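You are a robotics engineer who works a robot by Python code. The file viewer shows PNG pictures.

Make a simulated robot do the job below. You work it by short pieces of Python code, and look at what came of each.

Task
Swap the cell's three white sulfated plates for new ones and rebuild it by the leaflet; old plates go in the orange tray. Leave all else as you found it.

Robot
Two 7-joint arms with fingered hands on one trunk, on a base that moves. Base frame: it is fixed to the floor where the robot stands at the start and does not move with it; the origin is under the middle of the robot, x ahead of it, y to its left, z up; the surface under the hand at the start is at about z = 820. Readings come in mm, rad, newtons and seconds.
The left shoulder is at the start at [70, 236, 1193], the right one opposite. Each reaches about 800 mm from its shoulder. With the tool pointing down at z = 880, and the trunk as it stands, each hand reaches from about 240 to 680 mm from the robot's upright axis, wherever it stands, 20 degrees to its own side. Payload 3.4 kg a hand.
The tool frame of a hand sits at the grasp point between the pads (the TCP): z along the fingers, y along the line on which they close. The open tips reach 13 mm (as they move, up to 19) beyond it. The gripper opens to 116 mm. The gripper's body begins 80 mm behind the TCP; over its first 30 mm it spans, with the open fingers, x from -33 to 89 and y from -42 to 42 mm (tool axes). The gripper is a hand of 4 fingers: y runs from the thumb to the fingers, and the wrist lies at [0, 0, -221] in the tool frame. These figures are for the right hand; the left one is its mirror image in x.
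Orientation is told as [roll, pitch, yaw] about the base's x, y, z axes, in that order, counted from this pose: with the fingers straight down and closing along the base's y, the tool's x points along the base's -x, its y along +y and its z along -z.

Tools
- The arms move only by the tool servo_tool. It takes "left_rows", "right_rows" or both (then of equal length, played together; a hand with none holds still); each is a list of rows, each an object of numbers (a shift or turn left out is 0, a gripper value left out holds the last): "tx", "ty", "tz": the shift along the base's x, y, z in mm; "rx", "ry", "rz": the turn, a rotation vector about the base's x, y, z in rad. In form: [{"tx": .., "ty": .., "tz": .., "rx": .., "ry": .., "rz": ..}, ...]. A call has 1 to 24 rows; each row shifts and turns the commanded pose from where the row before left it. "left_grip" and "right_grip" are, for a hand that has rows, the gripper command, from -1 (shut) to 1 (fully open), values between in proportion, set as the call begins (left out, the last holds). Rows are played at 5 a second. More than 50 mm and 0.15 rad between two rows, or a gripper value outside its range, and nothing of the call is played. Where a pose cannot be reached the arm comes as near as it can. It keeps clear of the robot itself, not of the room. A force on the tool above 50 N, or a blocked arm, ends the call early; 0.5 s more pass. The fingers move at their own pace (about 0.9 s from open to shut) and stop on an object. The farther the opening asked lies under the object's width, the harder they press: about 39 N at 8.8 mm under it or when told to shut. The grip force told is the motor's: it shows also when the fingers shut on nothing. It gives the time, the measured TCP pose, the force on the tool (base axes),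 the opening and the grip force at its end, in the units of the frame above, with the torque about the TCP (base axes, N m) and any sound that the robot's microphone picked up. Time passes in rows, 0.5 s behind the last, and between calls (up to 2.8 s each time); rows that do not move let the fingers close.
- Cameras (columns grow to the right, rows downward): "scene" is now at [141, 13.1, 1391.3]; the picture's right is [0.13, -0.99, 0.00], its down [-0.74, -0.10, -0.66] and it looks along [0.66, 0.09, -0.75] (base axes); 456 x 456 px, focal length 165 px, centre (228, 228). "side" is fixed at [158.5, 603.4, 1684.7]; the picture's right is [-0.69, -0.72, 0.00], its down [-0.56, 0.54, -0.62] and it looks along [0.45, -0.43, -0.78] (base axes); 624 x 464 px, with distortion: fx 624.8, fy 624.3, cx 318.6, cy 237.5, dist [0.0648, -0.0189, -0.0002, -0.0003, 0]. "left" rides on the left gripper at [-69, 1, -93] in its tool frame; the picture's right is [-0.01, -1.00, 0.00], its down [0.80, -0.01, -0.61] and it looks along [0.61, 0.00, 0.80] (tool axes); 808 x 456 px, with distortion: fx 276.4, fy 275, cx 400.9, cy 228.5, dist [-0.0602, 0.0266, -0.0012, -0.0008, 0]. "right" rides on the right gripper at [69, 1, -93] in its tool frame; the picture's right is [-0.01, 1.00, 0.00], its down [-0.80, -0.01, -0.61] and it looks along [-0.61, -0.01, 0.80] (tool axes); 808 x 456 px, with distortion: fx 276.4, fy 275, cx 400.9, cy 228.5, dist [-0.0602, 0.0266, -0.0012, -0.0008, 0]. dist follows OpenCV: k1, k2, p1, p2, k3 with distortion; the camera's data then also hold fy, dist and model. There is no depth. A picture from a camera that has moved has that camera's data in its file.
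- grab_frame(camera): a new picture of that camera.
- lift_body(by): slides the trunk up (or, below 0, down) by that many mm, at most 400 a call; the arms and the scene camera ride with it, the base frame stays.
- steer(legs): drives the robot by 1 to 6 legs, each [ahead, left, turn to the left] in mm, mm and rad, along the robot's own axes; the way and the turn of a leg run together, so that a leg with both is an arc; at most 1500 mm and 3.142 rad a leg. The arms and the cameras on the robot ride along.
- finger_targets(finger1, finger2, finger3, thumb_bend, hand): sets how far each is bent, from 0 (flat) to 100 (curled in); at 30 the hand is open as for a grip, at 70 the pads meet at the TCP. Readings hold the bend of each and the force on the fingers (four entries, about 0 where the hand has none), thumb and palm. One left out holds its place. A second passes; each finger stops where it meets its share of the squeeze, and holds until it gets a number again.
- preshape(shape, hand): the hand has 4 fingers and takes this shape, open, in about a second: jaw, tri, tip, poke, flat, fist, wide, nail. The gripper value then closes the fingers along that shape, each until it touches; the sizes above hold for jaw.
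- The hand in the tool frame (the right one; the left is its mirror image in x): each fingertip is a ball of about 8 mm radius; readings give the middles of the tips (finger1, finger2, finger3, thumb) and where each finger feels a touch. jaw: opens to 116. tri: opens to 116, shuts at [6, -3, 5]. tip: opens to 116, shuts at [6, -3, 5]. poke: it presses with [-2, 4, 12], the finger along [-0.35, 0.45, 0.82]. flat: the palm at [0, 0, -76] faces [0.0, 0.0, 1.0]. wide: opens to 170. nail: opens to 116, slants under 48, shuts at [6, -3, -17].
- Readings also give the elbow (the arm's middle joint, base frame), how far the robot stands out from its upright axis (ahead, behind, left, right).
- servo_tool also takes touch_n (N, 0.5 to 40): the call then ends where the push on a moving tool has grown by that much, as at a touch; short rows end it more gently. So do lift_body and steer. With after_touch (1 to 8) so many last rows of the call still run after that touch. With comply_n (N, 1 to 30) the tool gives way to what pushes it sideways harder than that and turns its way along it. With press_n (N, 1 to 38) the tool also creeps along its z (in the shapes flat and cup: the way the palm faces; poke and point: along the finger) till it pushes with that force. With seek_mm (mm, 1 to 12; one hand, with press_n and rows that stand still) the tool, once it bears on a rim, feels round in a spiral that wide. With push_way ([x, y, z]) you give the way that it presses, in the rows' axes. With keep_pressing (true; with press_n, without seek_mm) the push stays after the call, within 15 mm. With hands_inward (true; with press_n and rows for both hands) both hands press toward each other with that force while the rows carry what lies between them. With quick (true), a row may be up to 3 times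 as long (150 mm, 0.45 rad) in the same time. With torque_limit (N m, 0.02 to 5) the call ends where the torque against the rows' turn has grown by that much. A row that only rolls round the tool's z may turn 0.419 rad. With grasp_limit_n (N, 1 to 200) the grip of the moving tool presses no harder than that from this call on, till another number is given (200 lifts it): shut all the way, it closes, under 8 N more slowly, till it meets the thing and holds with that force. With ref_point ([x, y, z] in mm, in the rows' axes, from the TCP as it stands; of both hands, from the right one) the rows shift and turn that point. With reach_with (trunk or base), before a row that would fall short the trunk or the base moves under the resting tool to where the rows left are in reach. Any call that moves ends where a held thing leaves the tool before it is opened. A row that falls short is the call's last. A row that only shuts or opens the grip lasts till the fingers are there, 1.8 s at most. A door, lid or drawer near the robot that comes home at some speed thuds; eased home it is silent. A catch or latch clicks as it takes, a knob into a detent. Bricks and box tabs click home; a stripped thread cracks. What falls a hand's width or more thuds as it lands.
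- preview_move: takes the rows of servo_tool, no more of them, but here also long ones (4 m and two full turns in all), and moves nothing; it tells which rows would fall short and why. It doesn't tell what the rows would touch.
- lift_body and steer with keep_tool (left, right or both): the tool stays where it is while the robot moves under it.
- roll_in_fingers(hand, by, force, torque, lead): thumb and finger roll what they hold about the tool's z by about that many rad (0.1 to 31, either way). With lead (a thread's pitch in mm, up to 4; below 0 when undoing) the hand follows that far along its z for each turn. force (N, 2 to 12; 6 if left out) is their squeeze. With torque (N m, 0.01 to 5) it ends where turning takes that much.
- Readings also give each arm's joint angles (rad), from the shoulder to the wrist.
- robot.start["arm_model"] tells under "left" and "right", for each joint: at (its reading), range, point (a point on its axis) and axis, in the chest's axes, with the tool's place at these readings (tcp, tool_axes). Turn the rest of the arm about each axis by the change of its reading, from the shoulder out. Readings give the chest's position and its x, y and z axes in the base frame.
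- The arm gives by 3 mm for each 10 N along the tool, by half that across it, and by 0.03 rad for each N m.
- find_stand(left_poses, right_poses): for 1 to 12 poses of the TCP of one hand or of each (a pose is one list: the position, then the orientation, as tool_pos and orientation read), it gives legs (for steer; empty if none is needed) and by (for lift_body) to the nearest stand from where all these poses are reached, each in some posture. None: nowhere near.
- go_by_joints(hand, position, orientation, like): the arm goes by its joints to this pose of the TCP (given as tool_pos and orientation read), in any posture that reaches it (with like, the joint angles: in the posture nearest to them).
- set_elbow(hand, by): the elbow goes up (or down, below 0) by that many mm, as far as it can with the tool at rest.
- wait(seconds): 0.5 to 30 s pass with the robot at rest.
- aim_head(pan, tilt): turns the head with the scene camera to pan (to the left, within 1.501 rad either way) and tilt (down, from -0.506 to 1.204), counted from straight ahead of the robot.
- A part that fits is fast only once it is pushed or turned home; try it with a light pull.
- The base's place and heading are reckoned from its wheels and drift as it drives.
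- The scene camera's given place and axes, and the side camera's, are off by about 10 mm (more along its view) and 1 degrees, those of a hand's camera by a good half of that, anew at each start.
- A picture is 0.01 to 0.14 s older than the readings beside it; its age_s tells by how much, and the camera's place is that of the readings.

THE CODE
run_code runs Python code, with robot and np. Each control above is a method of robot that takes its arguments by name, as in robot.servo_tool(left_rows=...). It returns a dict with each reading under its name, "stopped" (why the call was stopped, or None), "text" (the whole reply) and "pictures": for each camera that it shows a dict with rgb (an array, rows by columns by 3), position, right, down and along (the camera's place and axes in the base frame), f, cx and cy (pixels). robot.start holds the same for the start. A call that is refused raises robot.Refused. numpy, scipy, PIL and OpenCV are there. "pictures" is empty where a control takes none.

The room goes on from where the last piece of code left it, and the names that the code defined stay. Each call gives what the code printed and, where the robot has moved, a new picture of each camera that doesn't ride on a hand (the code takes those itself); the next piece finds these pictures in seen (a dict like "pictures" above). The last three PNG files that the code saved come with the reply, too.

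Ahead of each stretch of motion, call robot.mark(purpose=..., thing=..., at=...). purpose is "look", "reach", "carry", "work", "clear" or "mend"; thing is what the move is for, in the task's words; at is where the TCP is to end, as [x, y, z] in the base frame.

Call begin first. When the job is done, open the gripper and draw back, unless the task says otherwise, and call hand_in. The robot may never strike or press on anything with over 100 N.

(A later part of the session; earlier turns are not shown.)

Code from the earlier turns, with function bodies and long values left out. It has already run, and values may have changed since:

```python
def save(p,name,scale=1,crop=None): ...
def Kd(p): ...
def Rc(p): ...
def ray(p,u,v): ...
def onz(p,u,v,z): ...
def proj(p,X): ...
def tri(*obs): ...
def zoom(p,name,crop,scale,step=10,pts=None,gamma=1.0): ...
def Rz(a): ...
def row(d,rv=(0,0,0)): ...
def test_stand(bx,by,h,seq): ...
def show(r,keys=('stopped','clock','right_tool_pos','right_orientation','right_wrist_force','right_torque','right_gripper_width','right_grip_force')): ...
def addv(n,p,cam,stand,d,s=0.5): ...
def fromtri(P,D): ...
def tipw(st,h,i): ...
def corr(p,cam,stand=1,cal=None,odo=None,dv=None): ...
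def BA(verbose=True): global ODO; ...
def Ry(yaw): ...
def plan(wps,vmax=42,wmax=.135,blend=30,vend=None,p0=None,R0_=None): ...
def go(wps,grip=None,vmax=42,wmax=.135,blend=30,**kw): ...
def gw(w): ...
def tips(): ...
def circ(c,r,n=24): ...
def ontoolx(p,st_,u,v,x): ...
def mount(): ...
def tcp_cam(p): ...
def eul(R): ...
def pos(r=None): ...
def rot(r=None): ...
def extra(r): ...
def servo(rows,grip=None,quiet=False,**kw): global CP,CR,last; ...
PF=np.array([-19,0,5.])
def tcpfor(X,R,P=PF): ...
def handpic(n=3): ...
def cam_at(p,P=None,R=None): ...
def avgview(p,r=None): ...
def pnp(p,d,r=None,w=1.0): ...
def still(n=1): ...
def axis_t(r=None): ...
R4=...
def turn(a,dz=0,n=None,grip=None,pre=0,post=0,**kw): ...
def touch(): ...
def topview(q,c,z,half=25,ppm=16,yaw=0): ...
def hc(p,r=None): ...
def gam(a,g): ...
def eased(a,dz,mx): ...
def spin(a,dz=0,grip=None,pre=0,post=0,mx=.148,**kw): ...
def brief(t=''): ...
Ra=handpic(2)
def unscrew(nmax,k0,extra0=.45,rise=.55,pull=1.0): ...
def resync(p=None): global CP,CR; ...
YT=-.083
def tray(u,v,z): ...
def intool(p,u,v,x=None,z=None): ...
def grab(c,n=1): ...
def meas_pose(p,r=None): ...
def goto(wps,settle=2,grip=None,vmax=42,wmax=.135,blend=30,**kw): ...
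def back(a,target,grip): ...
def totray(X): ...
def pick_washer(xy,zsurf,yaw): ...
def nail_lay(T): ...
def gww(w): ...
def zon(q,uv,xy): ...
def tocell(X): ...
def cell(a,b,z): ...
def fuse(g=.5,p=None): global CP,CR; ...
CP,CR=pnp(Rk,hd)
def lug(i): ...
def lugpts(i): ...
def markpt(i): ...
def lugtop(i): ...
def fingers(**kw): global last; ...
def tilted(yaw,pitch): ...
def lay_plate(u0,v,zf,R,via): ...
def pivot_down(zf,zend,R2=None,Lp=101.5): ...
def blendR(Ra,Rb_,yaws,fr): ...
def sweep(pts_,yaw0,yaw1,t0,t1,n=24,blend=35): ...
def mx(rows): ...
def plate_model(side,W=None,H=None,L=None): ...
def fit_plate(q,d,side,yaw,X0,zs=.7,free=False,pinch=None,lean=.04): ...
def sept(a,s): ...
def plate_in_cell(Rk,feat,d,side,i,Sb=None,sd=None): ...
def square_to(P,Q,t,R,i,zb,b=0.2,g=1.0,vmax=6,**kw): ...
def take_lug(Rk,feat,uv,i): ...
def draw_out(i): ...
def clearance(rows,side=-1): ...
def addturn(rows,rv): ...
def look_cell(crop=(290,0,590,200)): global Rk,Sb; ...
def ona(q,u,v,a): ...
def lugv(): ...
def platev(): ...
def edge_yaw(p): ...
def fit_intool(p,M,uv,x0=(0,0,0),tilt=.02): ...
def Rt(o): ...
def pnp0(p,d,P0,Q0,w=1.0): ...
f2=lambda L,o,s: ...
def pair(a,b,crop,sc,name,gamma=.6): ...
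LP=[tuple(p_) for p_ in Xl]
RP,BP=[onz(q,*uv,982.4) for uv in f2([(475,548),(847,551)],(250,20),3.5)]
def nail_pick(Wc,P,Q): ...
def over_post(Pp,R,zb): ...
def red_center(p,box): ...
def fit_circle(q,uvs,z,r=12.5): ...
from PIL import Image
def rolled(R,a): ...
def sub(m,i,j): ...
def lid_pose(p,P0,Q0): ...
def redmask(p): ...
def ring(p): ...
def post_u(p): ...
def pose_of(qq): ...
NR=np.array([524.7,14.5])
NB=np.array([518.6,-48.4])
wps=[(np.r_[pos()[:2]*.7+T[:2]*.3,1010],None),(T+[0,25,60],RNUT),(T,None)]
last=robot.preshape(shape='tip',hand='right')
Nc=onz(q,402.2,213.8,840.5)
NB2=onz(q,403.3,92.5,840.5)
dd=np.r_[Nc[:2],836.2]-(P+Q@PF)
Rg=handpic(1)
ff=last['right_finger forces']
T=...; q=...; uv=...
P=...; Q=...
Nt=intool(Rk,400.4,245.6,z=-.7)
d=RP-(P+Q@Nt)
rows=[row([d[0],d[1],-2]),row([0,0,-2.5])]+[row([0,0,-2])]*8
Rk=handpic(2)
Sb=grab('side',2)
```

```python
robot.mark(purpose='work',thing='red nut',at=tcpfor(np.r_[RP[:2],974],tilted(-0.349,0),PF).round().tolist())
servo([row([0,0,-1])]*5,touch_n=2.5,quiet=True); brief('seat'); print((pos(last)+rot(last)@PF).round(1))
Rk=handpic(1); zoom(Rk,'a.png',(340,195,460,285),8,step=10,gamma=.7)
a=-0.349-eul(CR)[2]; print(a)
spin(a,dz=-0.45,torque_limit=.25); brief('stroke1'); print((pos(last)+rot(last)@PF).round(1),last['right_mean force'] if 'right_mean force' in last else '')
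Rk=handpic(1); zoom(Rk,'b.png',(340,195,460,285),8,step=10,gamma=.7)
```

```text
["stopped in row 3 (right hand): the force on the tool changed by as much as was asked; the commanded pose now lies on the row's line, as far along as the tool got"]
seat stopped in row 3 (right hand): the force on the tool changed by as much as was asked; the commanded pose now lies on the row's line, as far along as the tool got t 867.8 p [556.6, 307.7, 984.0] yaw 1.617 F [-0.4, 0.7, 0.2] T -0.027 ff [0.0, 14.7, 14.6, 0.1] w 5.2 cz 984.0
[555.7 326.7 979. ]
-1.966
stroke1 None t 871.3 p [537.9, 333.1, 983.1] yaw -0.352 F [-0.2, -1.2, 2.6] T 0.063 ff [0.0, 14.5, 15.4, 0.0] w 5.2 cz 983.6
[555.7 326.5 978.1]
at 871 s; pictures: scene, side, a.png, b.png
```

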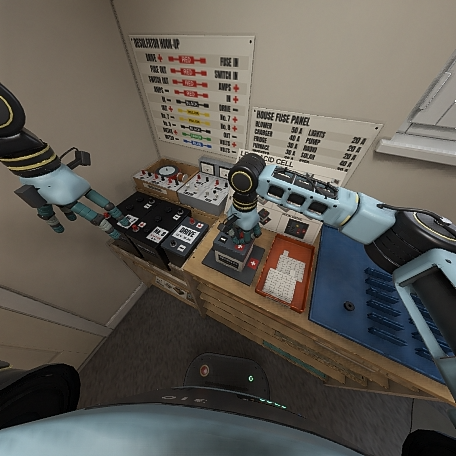

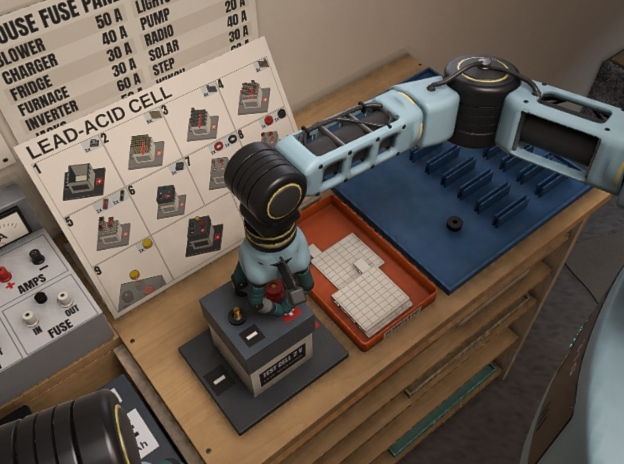

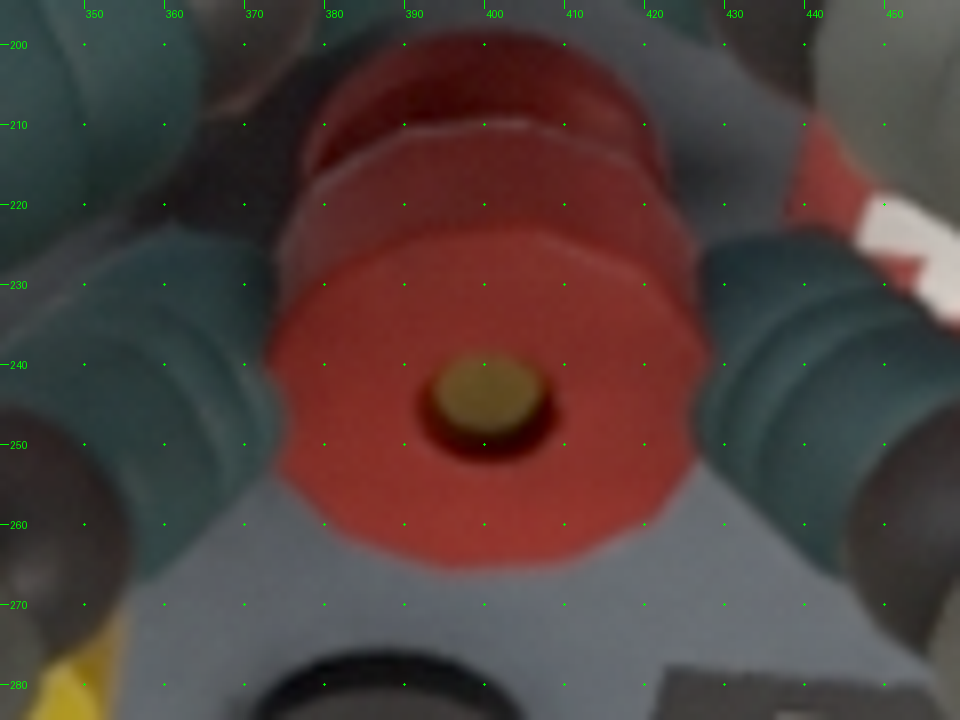

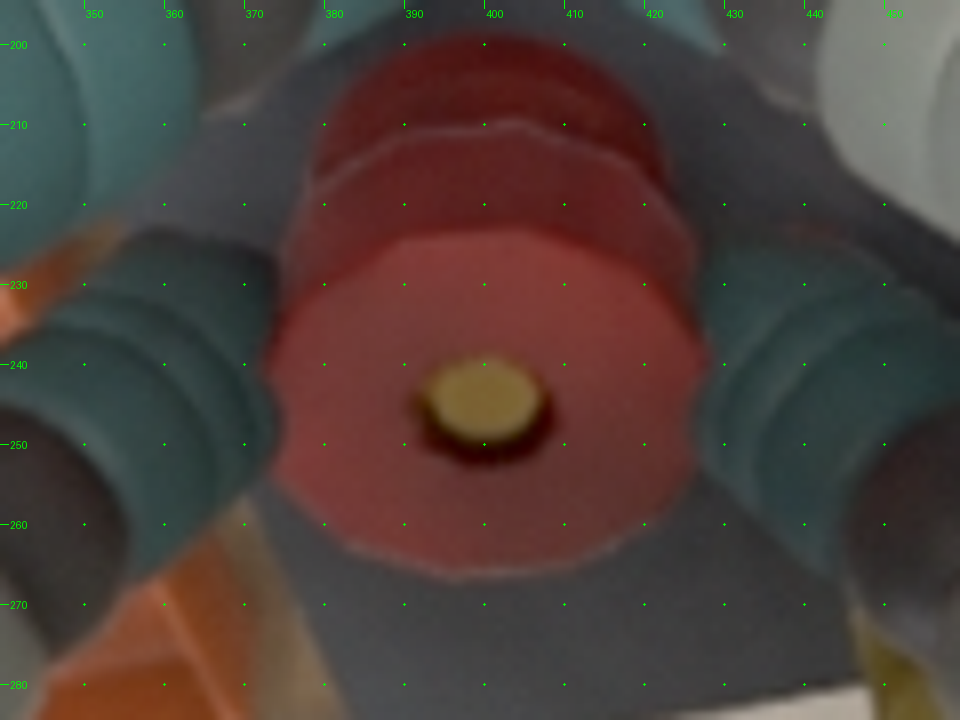

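```python
AX=(CP+CR@PF).copy(); print(AX)
def strokes(n,Y0,Y1,zmin=975.6,tl=.2):
    global AX,SH
    for i in range(n):
        AX[2]=max(AX[2]-.25,zmin)
        back(Y0-eul(CR)[2],AX,gw(35))
        if last['stopped']: brief('back'); return False
        spin(Y1-Y0,dz=-.42,grip=gw(2),pre=2,torque_limit=tl); AX[2]=max(AX[2]-.2,zmin); brief('s')
        SH.append(handpic(1))
        if last['stopped']: return False
    return True
def sheet(L,name):
    M=Image.new('RGB',(400*min(4,len(L)),360*((len(L)+3)//4)))
    for i,v in enumerate(L):
        a=(255*(v['rgb']/255.)**.7).astype(np.uint8); M.paste(Image.fromarray(a).crop((360,200,440,272)).resize((400,360),Image.BICUBIC),(400*(i%4),360*(i//4)))
    M.save(name)
SH=[]; strokes(4,1.62,-0.349); sheet(SH,'a.png')
```

```text
[555.70722805 326.68401555 978.569025  ]
s None t 884.3 p [538.7, 333.3, 983.8] yaw -0.346 F [-1.4, -0.9, -1.5] T 0.065 ff [0.0, 13.7, 14.0, 0.1] w 4.8 cz 982.9
s None t 897.6 p [538.9, 332.8, 981.8] yaw -0.348 F [-0.9, 2.1, -1.3] T -0.022 ff [0.1, 14.8, 14.6, 0.0] w 7.2 cz 982.4
s None t 907.7 p [538.3, 333.6, 982.7] yaw -0.344 F [-0.5, -1.4, -0.9] T 0.048 ff [0.1, 13.1, 14.1, 0.1] w 4.7 cz 982.0
s None t 917.4 p [538.2, 333.2, 981.7] yaw -0.348 F [0.2, -0.3, -0.8] T 0.034 ff [0.0, 13.9, 14.9, 0.0] w 4.6 cz 981.5
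at 917 s; pictures: scene, side, a.png
```

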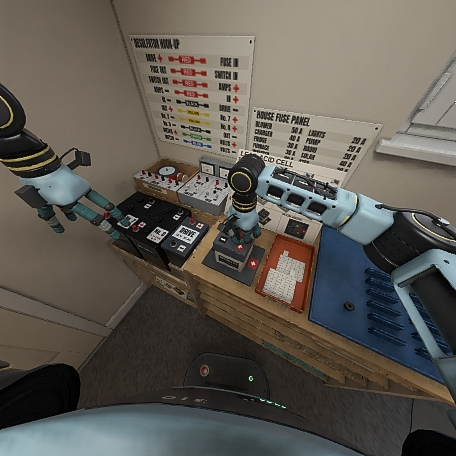

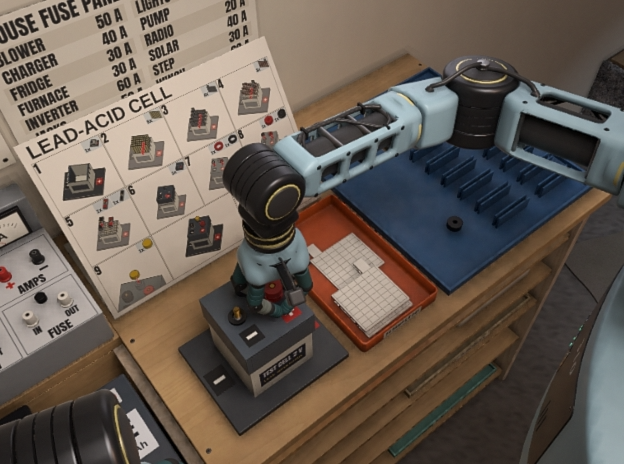

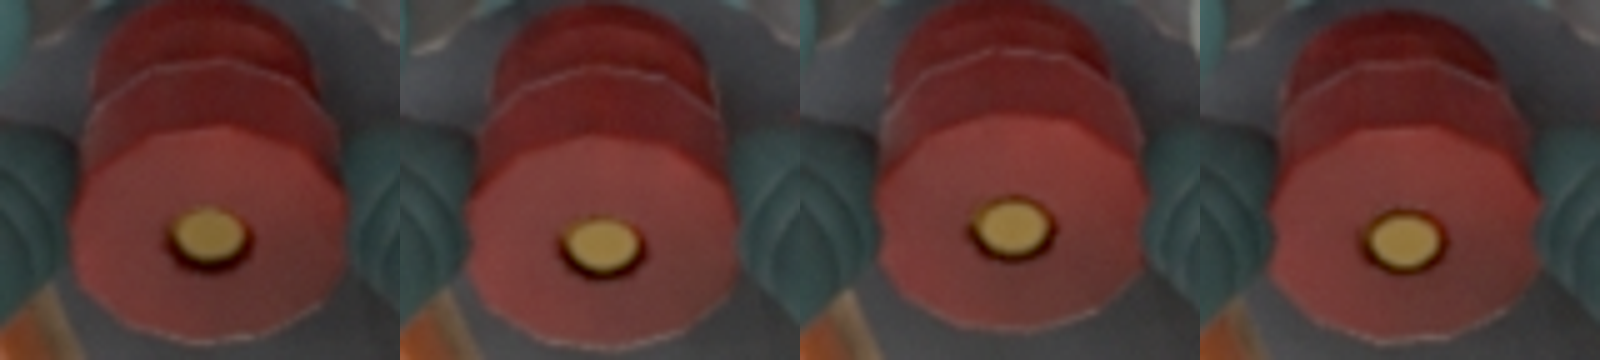

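```python
SH=[]; r=strokes(6,1.62,-0.349); print(r); sheet(SH,'a.png')
```

```text
s None t 930.4 p [536.9, 333.7, 982.5] yaw -0.346 F [-2.9, 2.2, 0.0] T -0.0 ff [0.0, 14.6, 12.6, 0.0] w 7.4 cz 981.1
s None t 944.4 p [537.8, 332.5, 982.0] yaw -0.345 F [-0.9, 0.4, -0.7] T 0.009 ff [0.1, 14.4, 14.0, 0.1] w 5.1 cz 980.6
s None t 957.5 p [539.8, 332.9, 981.6] yaw -0.347 F [0.0, -0.6, -2.0] T 0.011 ff [0.0, 12.0, 13.0, 0.0] w 6.8 cz 980.2
s None t 967.6 p [538.9, 332.9, 981.4] yaw -0.349 F [-0.6, -1.3, -1.7] T 0.047 ff [0.0, 13.2, 14.6, 0.0] w 3.4 cz 980.2
s None t 977.6 p [539.4, 333.2, 982.7] yaw -0.344 F [-1.9, -1.4, -0.9] T 0.037 ff [0.0, 12.7, 14.2, 0.0] w 4.4 cz 980.2
s None t 987.2 p [539.2, 333.3, 981.8] yaw -0.348 F [-0.2, -0.9, -1.7] T -0.023 ff [0.0, 13.5, 14.2, 0.1] w 3.0 cz 980.2
True
at 987 s; pictures: scene, side, a.png
```

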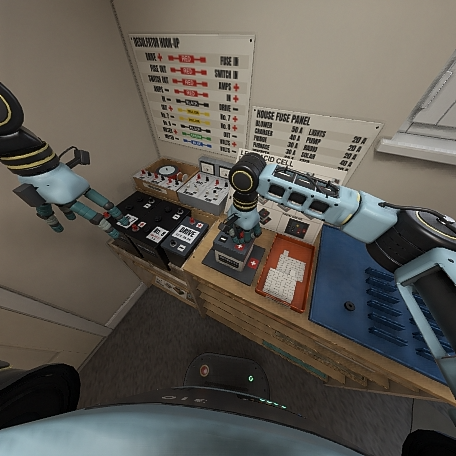

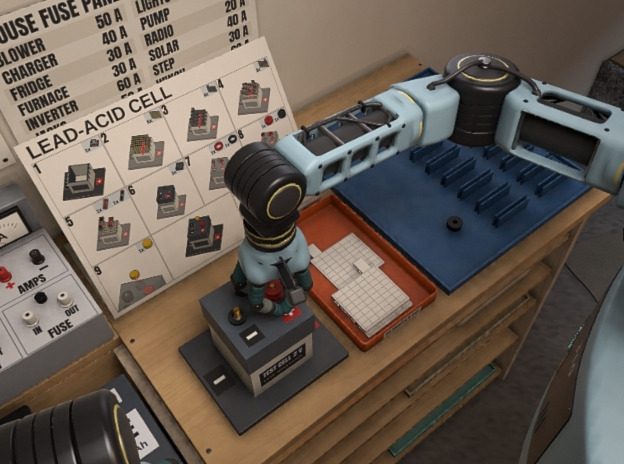

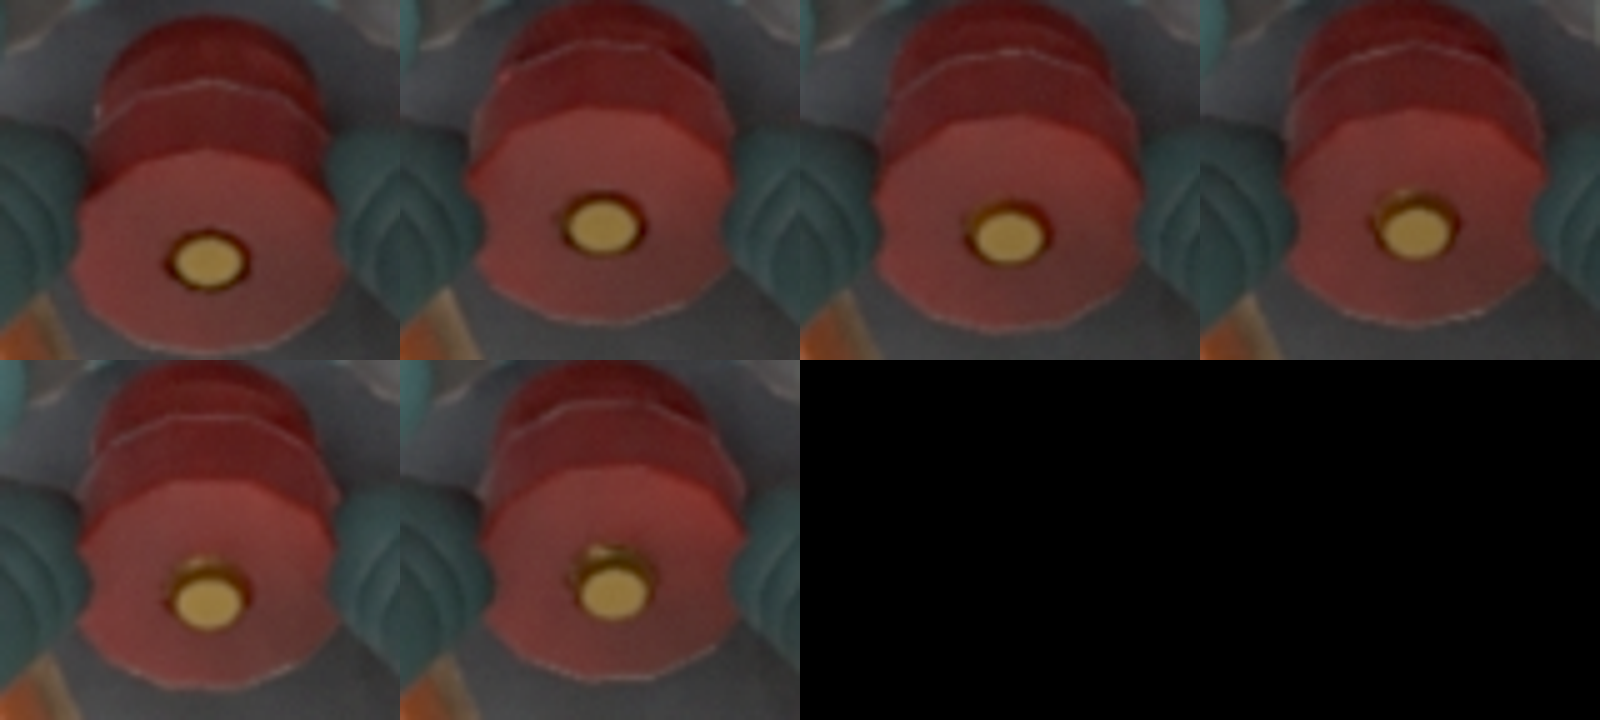

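```python
AX[2]=974.3; SH=[]; r=strokes(2,1.62,-0.349,zmin=974.2,tl=.14); print(r); sheet(SH+[R4,Ra],'a.png'); touch(); print(last['right_torque'])
```

```text
s None t 1000.2 p [538.6, 332.8, 979.8] yaw -0.348 F [-1.2, 1.4, -1.5] T -0.017 ff [0.0, 13.6, 13.7, 0.0] w 7.6 cz 978.8
['stopped in row 17 (right hand): the torque grew by the amount asked; the commanded pose is now the measured one']
s stopped in row 17 (right hand): the torque grew by the amount asked; the commanded pose is now the measured one t 1010.0 p [536.8, 329.6, 981.1] yaw -0.203 F [-4.2, -1.5, 1.5] T 0.004 ff [0.0, 13.7, 14.9, 0.0] w 6.7 cz 981.1
False
['right_touch: [-, [-20.2, 13.1, 3.6], [-21.8, -13.9, 3.4], -]']
[-0.01, 0.01, -0.04]
at 1010 s; pictures: scene, side, a.png
```

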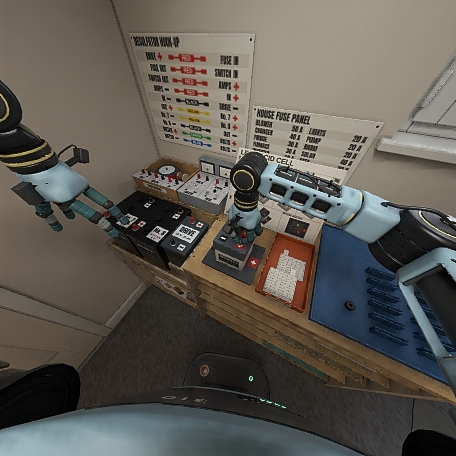

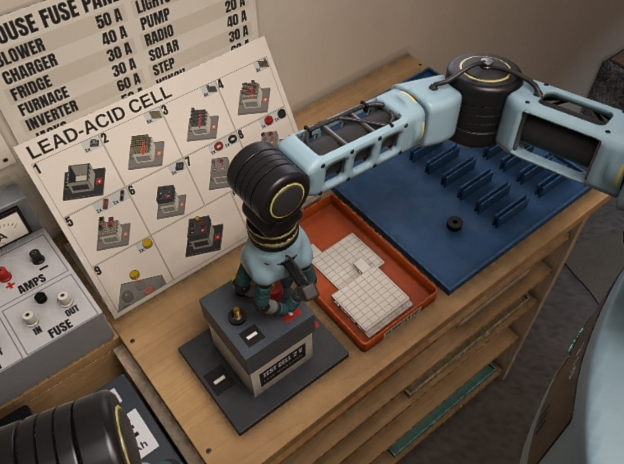

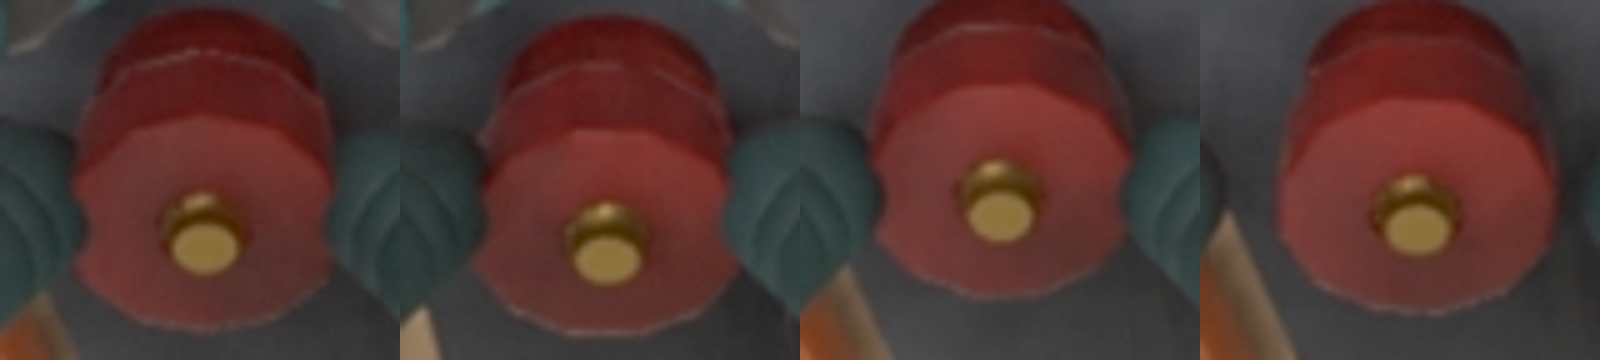

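```python
AX[2]=974.2
back(0.966-eul(CR)[2],AX,gw(35)); brief('back')
servo(still(4),grip=gw(2),grasp_limit_n=200,quiet=True); brief('shut'); Rg=handpic(1); print(last['right_torque'])
y0=last['right_orientation'][2]
servo([row([0,0,-.01],[0,0,-.04])]*22,ref_point=(CR@PF).tolist(),torque_limit=.34,quiet=True); brief('tight'); print(last['right_torque'],last['right_orientation'][2]-y0); touch()
Rk=handpic(1); sheet([Rg,Rk,R4],'a.png')
```

```text
back None t 1016.1 p [546.4, 312.0, 979.5] yaw 0.97 F [-0.2, -0.7, 0.7] T 0.034 ff [0.0, 0.0, 0.0, 0.1] w 34.5 cz 979.3
shut None t 1021.9 p [546.4, 311.9, 979.2] yaw 0.967 F [-0.3, 0.1, -0.7] T -0.016 ff [0.0, 35.6, 35.6, 0.1] w 6.7 cz 979.3
[-0.02, 0.05, -0.01]
['stopped in row 11 (right hand): the torque grew by the amount asked; the commanded pose is now the measured one']
tight stopped in row 11 (right hand): the torque grew by the amount asked; the commanded pose is now the measured one t 1025.4 p [540.7, 316.3, 979.6] yaw 0.635 F [2.1, -0.1, -1.0] T 0.305 ff [0.0, 36.7, 37.5, 0.1] w 6.7 cz 979.6
[-0.01, 0.02, 0.28] -0.33199999999999996
['right_touch: [-, [-19.3, 12.7, 3.9], [-17.9, -12.9, 3.8], -]']
at 1026 s; pictures: scene, side, a.png
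```

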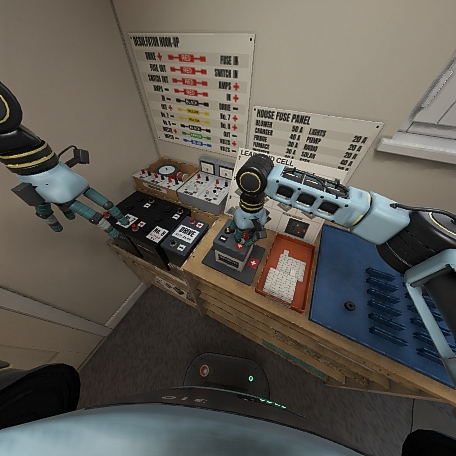

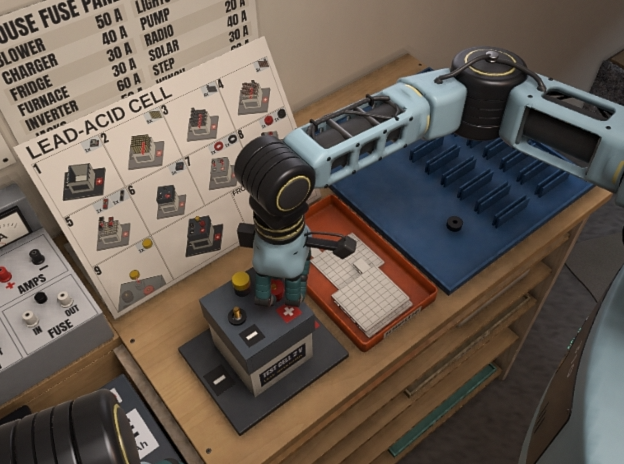

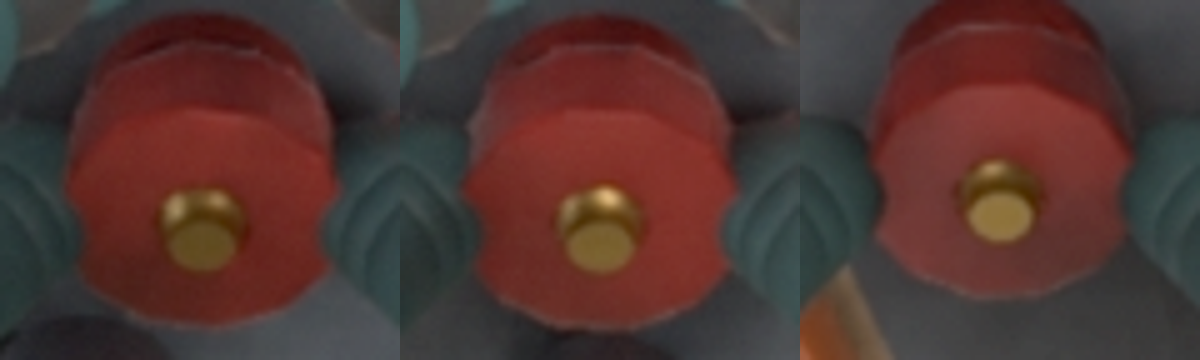

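```python
servo([row([0,0,0],[0,0,-.025])]*2+still(2),ref_point=(CR@PF).tolist(),torque_limit=.14,quiet=True); brief('nudge'); print(last['right_torque'])
RB=tilted(YT,0.0); T=tcpfor(np.r_[NB2[:2],862],RB,PF)
robot.mark(purpose='clear',thing='red nut',at=(pos()+[0,0,36]).round().tolist())
servo(still(2),grip=gw(40),grasp_limit_n=16,quiet=True); brief('open')
robot.mark(purpose='reach',thing='black nut',at=(T-[0,0,27]).round().tolist())
p0=pos()
goto([(p0+[0,0,42],None),(np.r_[p0[:2]*.68+T[:2]*.32,1015],None),(T+[0,20,55],RB),(T,None)],settle=1,grip=gw(42),vmax=[20,42,42,22],blend=35,quiet=True); brief('hover')
Rk=handpic(2); P,Q=meas_pose(Rk); q=cam_at(Rk,P,Q); print((P+Q@PF).round(1),eul(Q).round(3))
uv=proj(q,np.array([NB2,P+Q@PF])); print(uv.round(1))
zoom(Rk,'a.png',(330,160,470,270),10,step=10,pts=uv,gamma=.55)
```

```text
['stopped in row 4 (right hand): the torque grew by the amount asked; the commanded pose is now the measured one']
nudge stopped in row 4 (right hand): the torque grew by the amount asked; the commanded pose is now the measured one t 1028.8 p [539.8, 317.0, 979.9] yaw 0.603 F [1.0, -1.1, -0.8] T 0.438 ff [0.0, 37.4, 38.4, 0.0] w 6.5 cz 979.9
[-0.01, -0.01, 0.41]
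open None t 1030.2 p [539.9, 317.2, 980.2] yaw 0.592 F [-0.1, -0.1, 0.5] T 0.02 ff [0.0, 0.0, 0.0, 0.0] w 40.5 cz 979.9
hover None t 1034.3 p [499.5, -47.3, 865.7] yaw -0.091 F [-0.7, -0.5, 0.5] T 0.001 ff [0.0, 0.0, 0.1, 0.0] w 43.3 cz 867.0
[519.4 -48.9 860.2] [-0.001 -0.006 -0.09 ]
[[400.9 215.8]
 [400.3 238.6]]
at 1034 s; pictures: scene, side, a.png
```

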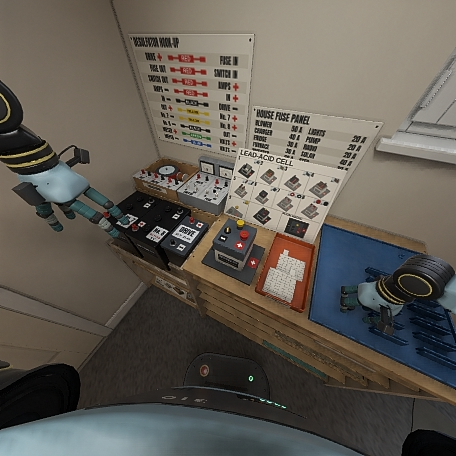

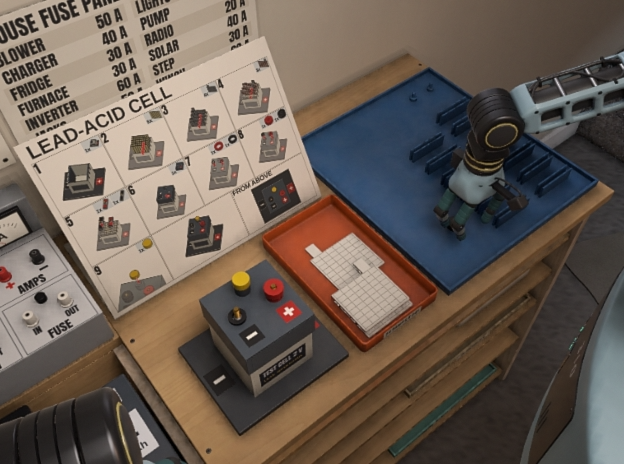

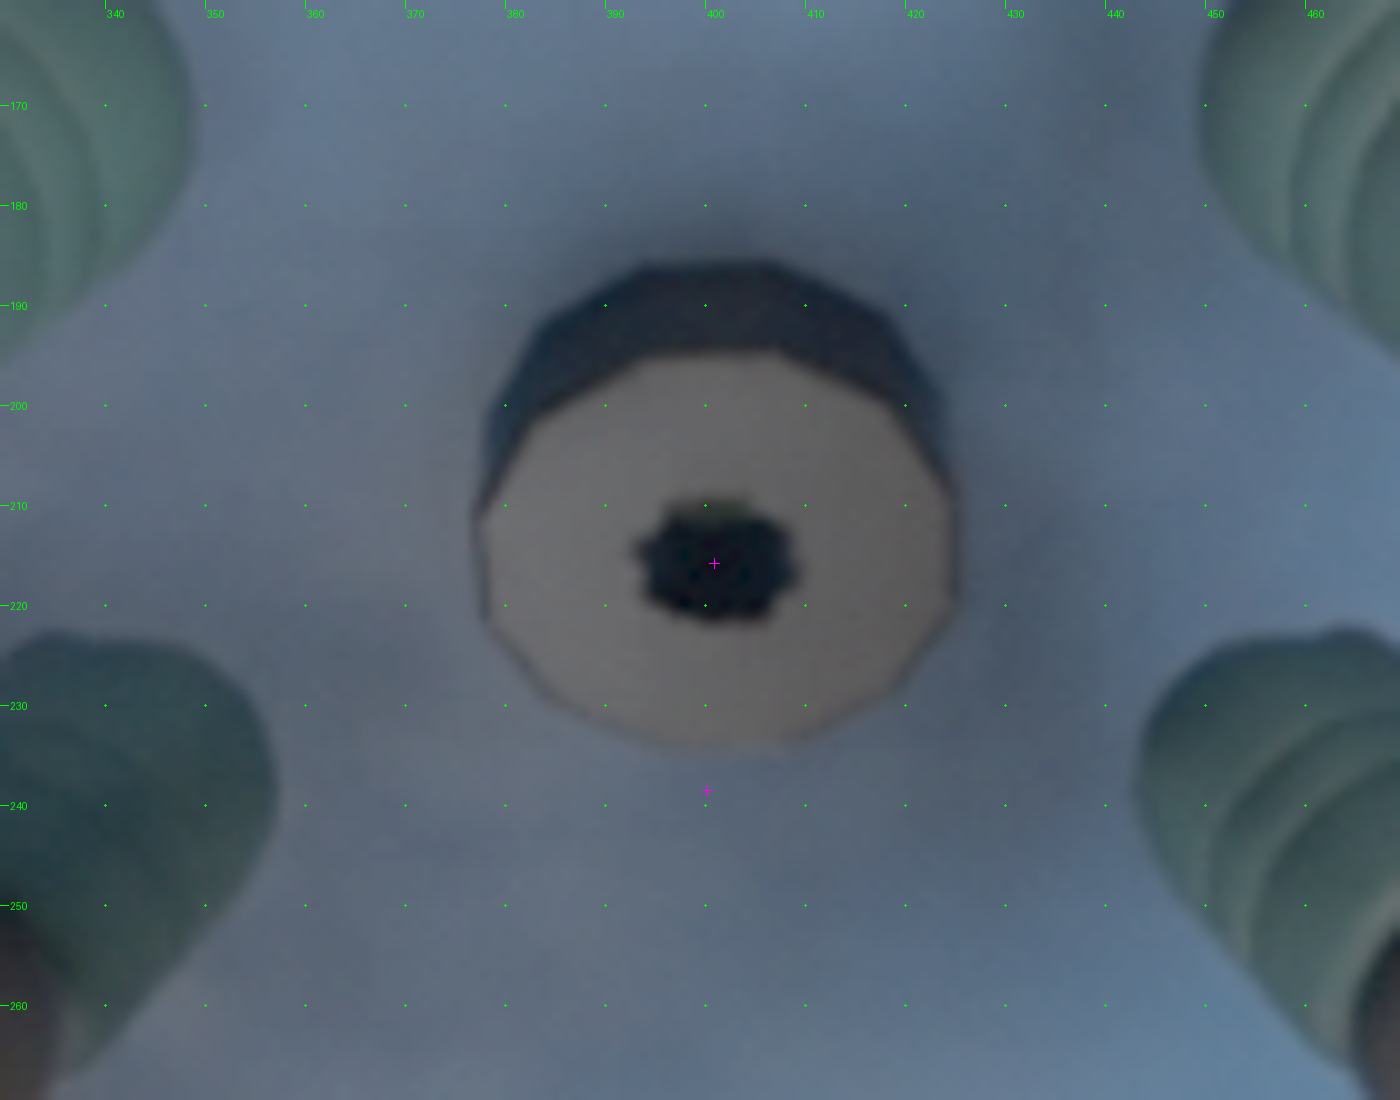

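```python
Nc=onz(q,401,215.9,840.5)
dd=np.r_[Nc[:2],836.0]-(P+Q@PF); print(dd.round(1))
go([(pos()+dd*[1,1,.5],None),(pos()+dd,None)],vmax=[9,5],blend=3,touch_n=4,quiet=True); brief('down')
servo(still(4),grip=gw(2),grasp_limit_n=16,quiet=True); brief('shut'); touch(); tips()
Rg=handpic(1); zoom(Rg,'a.png',(340,195,460,285),8,step=10,gamma=.55)
ff=last['right_finger forces']
if min(ff[1],ff[2])>4:
    RS=tilted(0.17,0.0); T=tcpfor(np.r_[BP[:2],999],RS,PF)
    robot.mark(purpose='carry',thing='black nut',at=(T-[0,0,20]).round().tolist())
    p0=pos()
    goto([(p0+[0,0,45],None),(np.r_[p0[:2]*.5+T[:2]*.5,1020],RS),(T+[0,-14,12],None),(T,None)],settle=2,vmax=[25,44,38,10],blend=45,quiet=True); brief('hover'); tips()
    Rk=handpic(2); P,Q=meas_pose(Rk); q=cam_at(Rk,P,Q); print((P+Q@PF).round(1),eul(Q).round(3))
    uv=proj(q,np.vstack([LP,RP,BP,np.r_[BP[:2],965]])); print(uv.round(1).tolist())
    zoom(Rk,'b.png',(230,70,490,300),5.5,step=10,pts=uv,gamma=.6)
```

```text
[ -0.1   0.4 -24.2]
down None t 1036.0 p [501.0, -45.0, 842.3] yaw -0.091 F [1.4, 0.4, -0.7] T 0.02 ff [0.1, 0.0, 0.0, 0.0] w 43.3 cz 842.8
shut None t 1041.8 p [501.1, -45.1, 842.3] yaw -0.091 F [-0.7, -0.2, -0.2] T 0.025 ff [0.0, 14.2, 14.1, 0.0] w 8.4 cz 842.8
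['right_touch: [-, [-18.0, 13.1, 3.8], [-19.4, -13.3, 4.0], -]']
tips [[18.6, 4.6, 2.4], [-18.6, 18.3, 3.8], [-18.6, -18.3, 4.0], [19.0, -4.6, 3.1]] bend [72.0, 63.0, 63.0, 73.0] ff [0.0, 14.2, 14.1, 0.0, 0.1, 0.0]
hover None t 1046.4 p [543.1, 381.0, 1003.3] yaw 0.156 F [0.0, -0.3, -0.5] T -0.004 ff [0.1, 14.0, 14.2, 0.0] w 8.4 cz 1004.0
tips [[18.6, 4.6, 2.4], [-18.6, 18.3, 3.8], [-18.6, -18.3, 4.0], [19.0, -4.6, 3.1]] bend [72.0, 63.0, 63.0, 73.0] ff [0.1, 14.0, 14.2, 0.0, 0.1, 0.1]
[561.9 382.7 999. ] [ 0.001 -0.006  0.156]
[[283.5, 88.0], [336.1, 100.9], [282.7, 138.8], [331.3, 149.1], [402.6, 116.8], [450.1, 128.3], [392.0, 162.0], [435.7, 171.5], [254.3, 56.4], [480.6, 112.9], [266.8, 241.7], [420.2, 268.3], [294.8, 197.5], [404.9, 218.8], [404.5, 202.0]]
at 1047 s; pictures: scene, side, a.png, b.png
```

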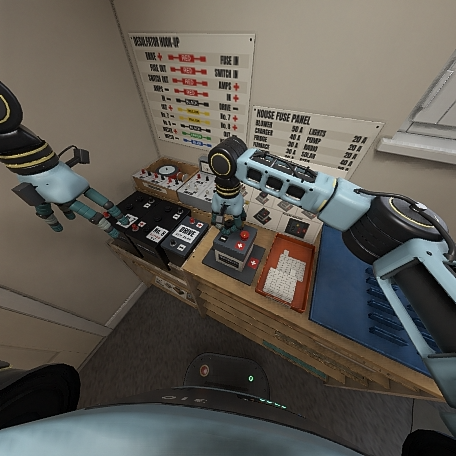

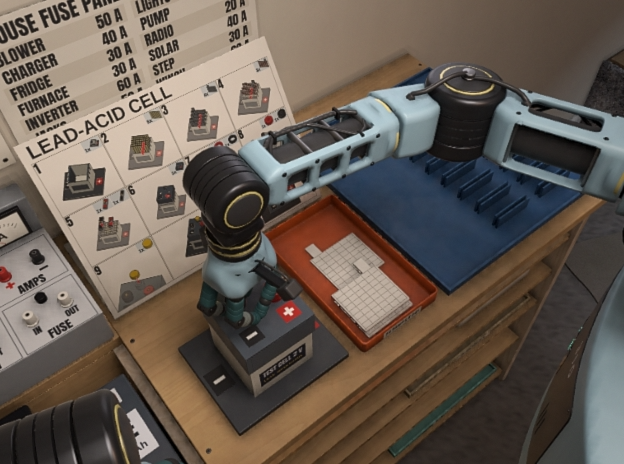

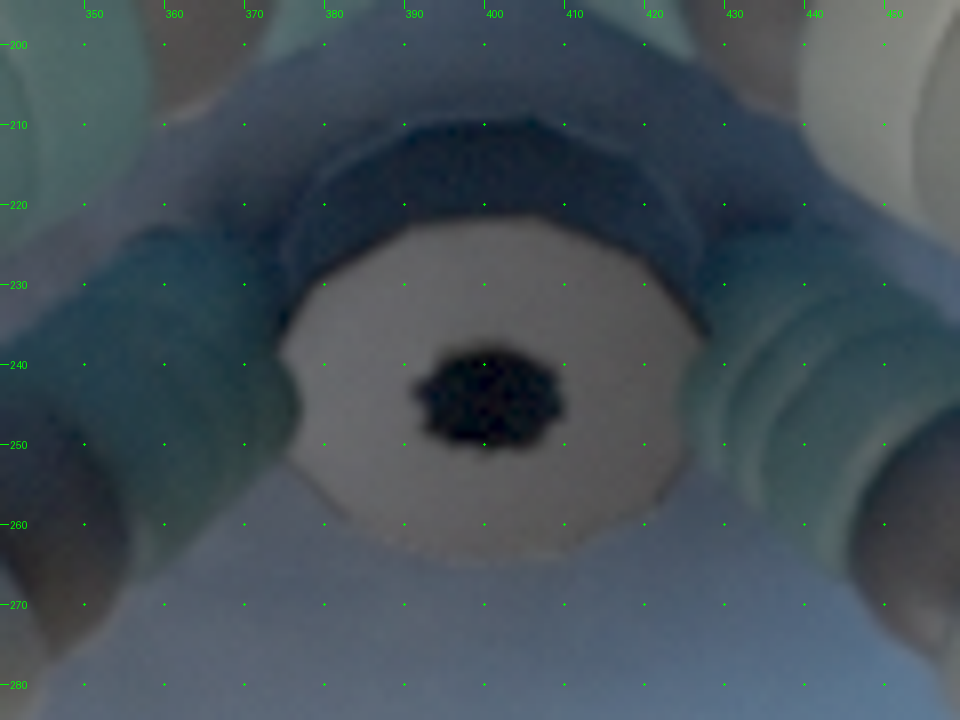

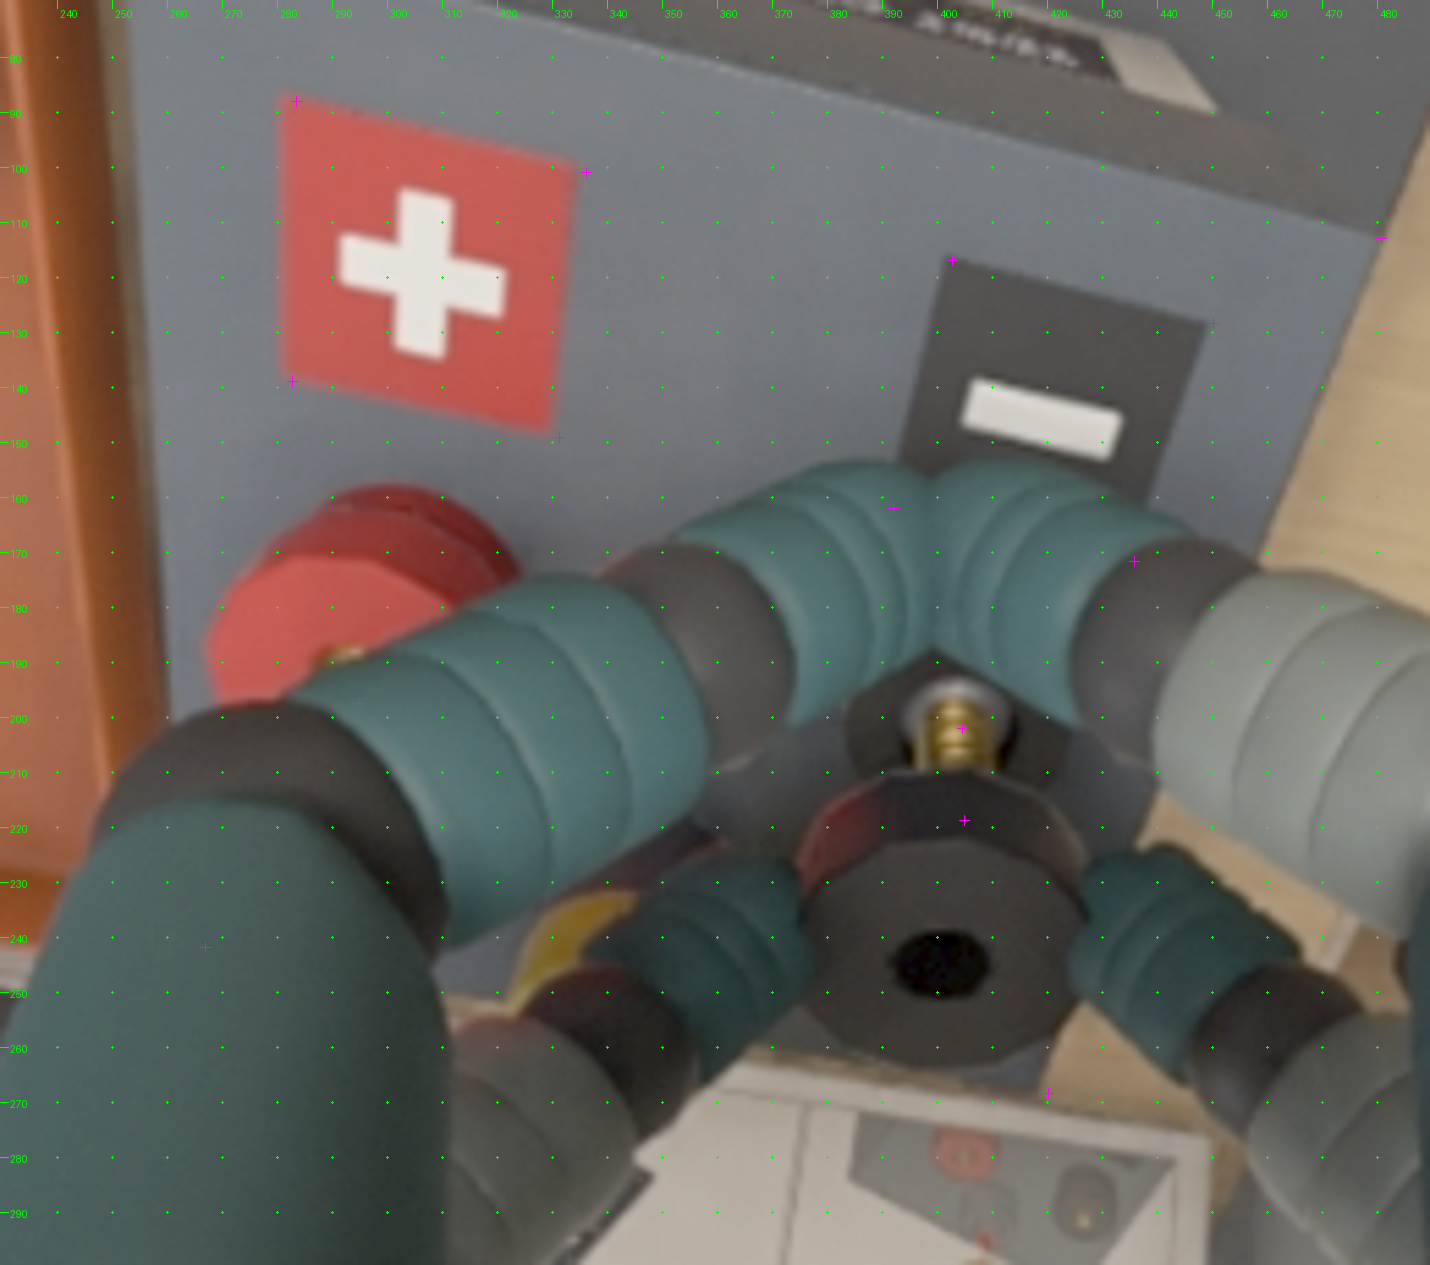

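```python
P,Q=pnp(Rk,{tuple(LP[0]):(280.5,86.3),tuple(LP[1]):(334.3,99.3),tuple(LP[2]):(280.8,138),tuple(LP[3]):(329.5,148.5),tuple(LP[4]):(401.3,116),tuple(LP[5]):(449,128),tuple(LP[9]):(480.5,112.5),tuple(LP[11]):(418,268)})
q=cam_at(Rk,P,Q); print(proj(q,[np.r_[BP[:2],965]]))
Nt=intool(Rk,400.7,244.8,z=.3); print(Nt.round(2))
d=BP-(P+Q@Nt); print(d.round(2))
rows=[row([d[0]*.8,d[1]*.8,-1.5],[0,.005,0]),row([d[0]*.2,d[1]*.2,-2])]+[row([0,0,-2])]*7+[row([0,0,-1.2])]*4
servo(rows,touch_n=3,ref_point=(CR@PF).tolist(),quiet=True); brief('down'); print((pos(last)+rot(last)@PF).round(1))
Rk=handpic(2); zoom(Rk,'a.png',(340,195,460,285),8,step=10,gamma=.55)
```

```text
pnp shift [ 0.5071  0.8611 -0.8003  0.0001 -0.0008  0.0023] res 1.0
[[403.11366585 201.72707896]]
[-19.12   0.2    0.3 ]
[ -1.35   1.37 -20.52]
["stopped in row 6 (right hand): the force on the tool changed by as much as was asked; the commanded pose now lies on the row's line, as far along as the tool got"]
down stopped in row 6 (right hand): the force on the tool changed by as much as was asked; the commanded pose now lies on the row's line, as far along as the tool got t 1050.2 p [538.8, 383.1, 997.7] yaw 0.154 F [0.4, -0.8, 1.2] T -0.004 ff [0.1, 14.8, 14.9, 0.0] w 8.5 cz 997.7
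[557.6 386.  992.6]
at 1050 s; pictures: scene, side, a.png
```

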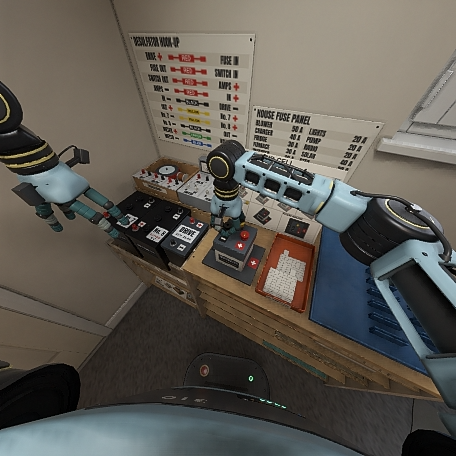

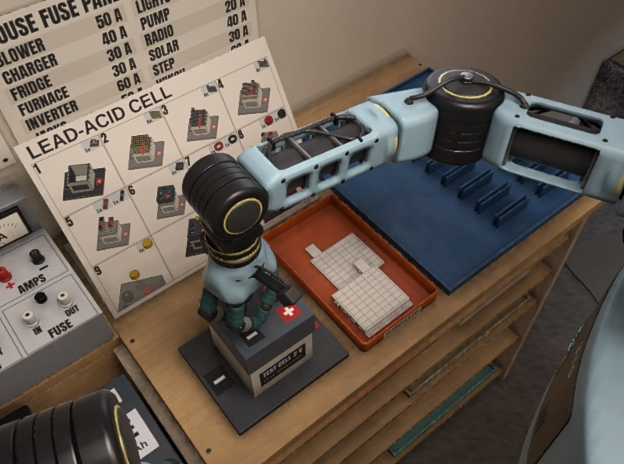

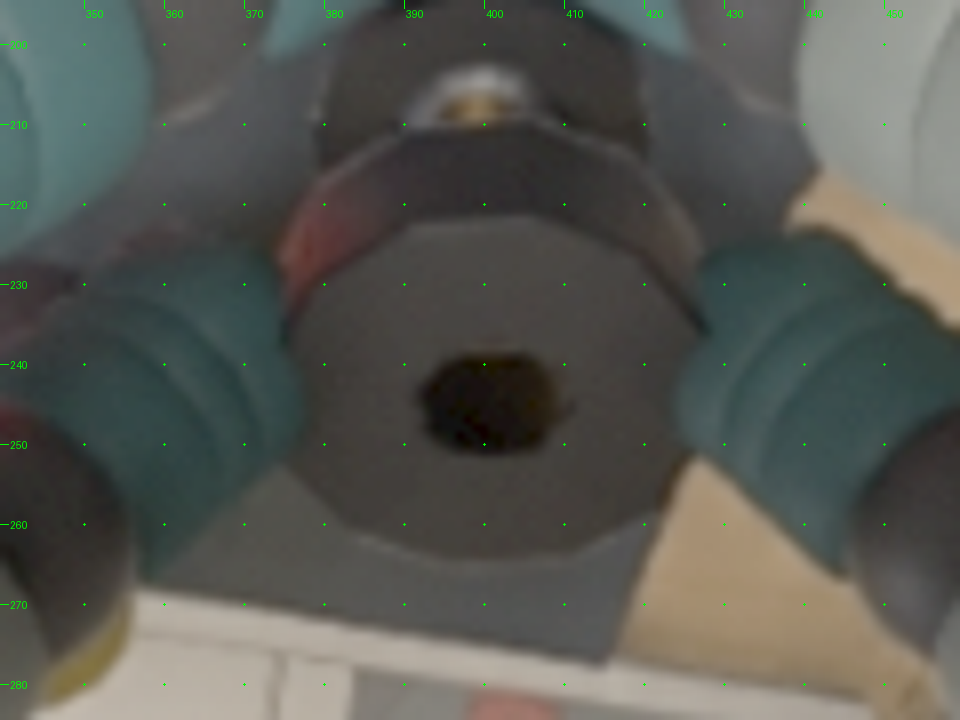

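```python
P,Q=meas_pose(Rk); q=cam_at(Rk,P,Q); print((P+Q@PF).round(1),eul(Q).round(3))
uv=proj(q,np.vstack([LP,np.r_[BP[:2],965]])); print(uv.round(1).tolist())
zoom(Rk,'b.png',(250,70,490,290),6,step=10,pts=uv,gamma=.6)
```

```text
[558.6 385.9 992.8] [-0.002  0.003  0.155]
[[273.8, 97.7], [327.5, 110.6], [273.9, 148.6], [323.4, 158.9], [395.5, 126.4], [444.2, 137.9], [385.4, 171.8], [430.1, 181.4], [243.6, 66.0], [475.2, 122.5], [259.8, 251.2], [415.8, 278.0], [398.5, 212.1]]
at 1050 s; pictures: b.png
```

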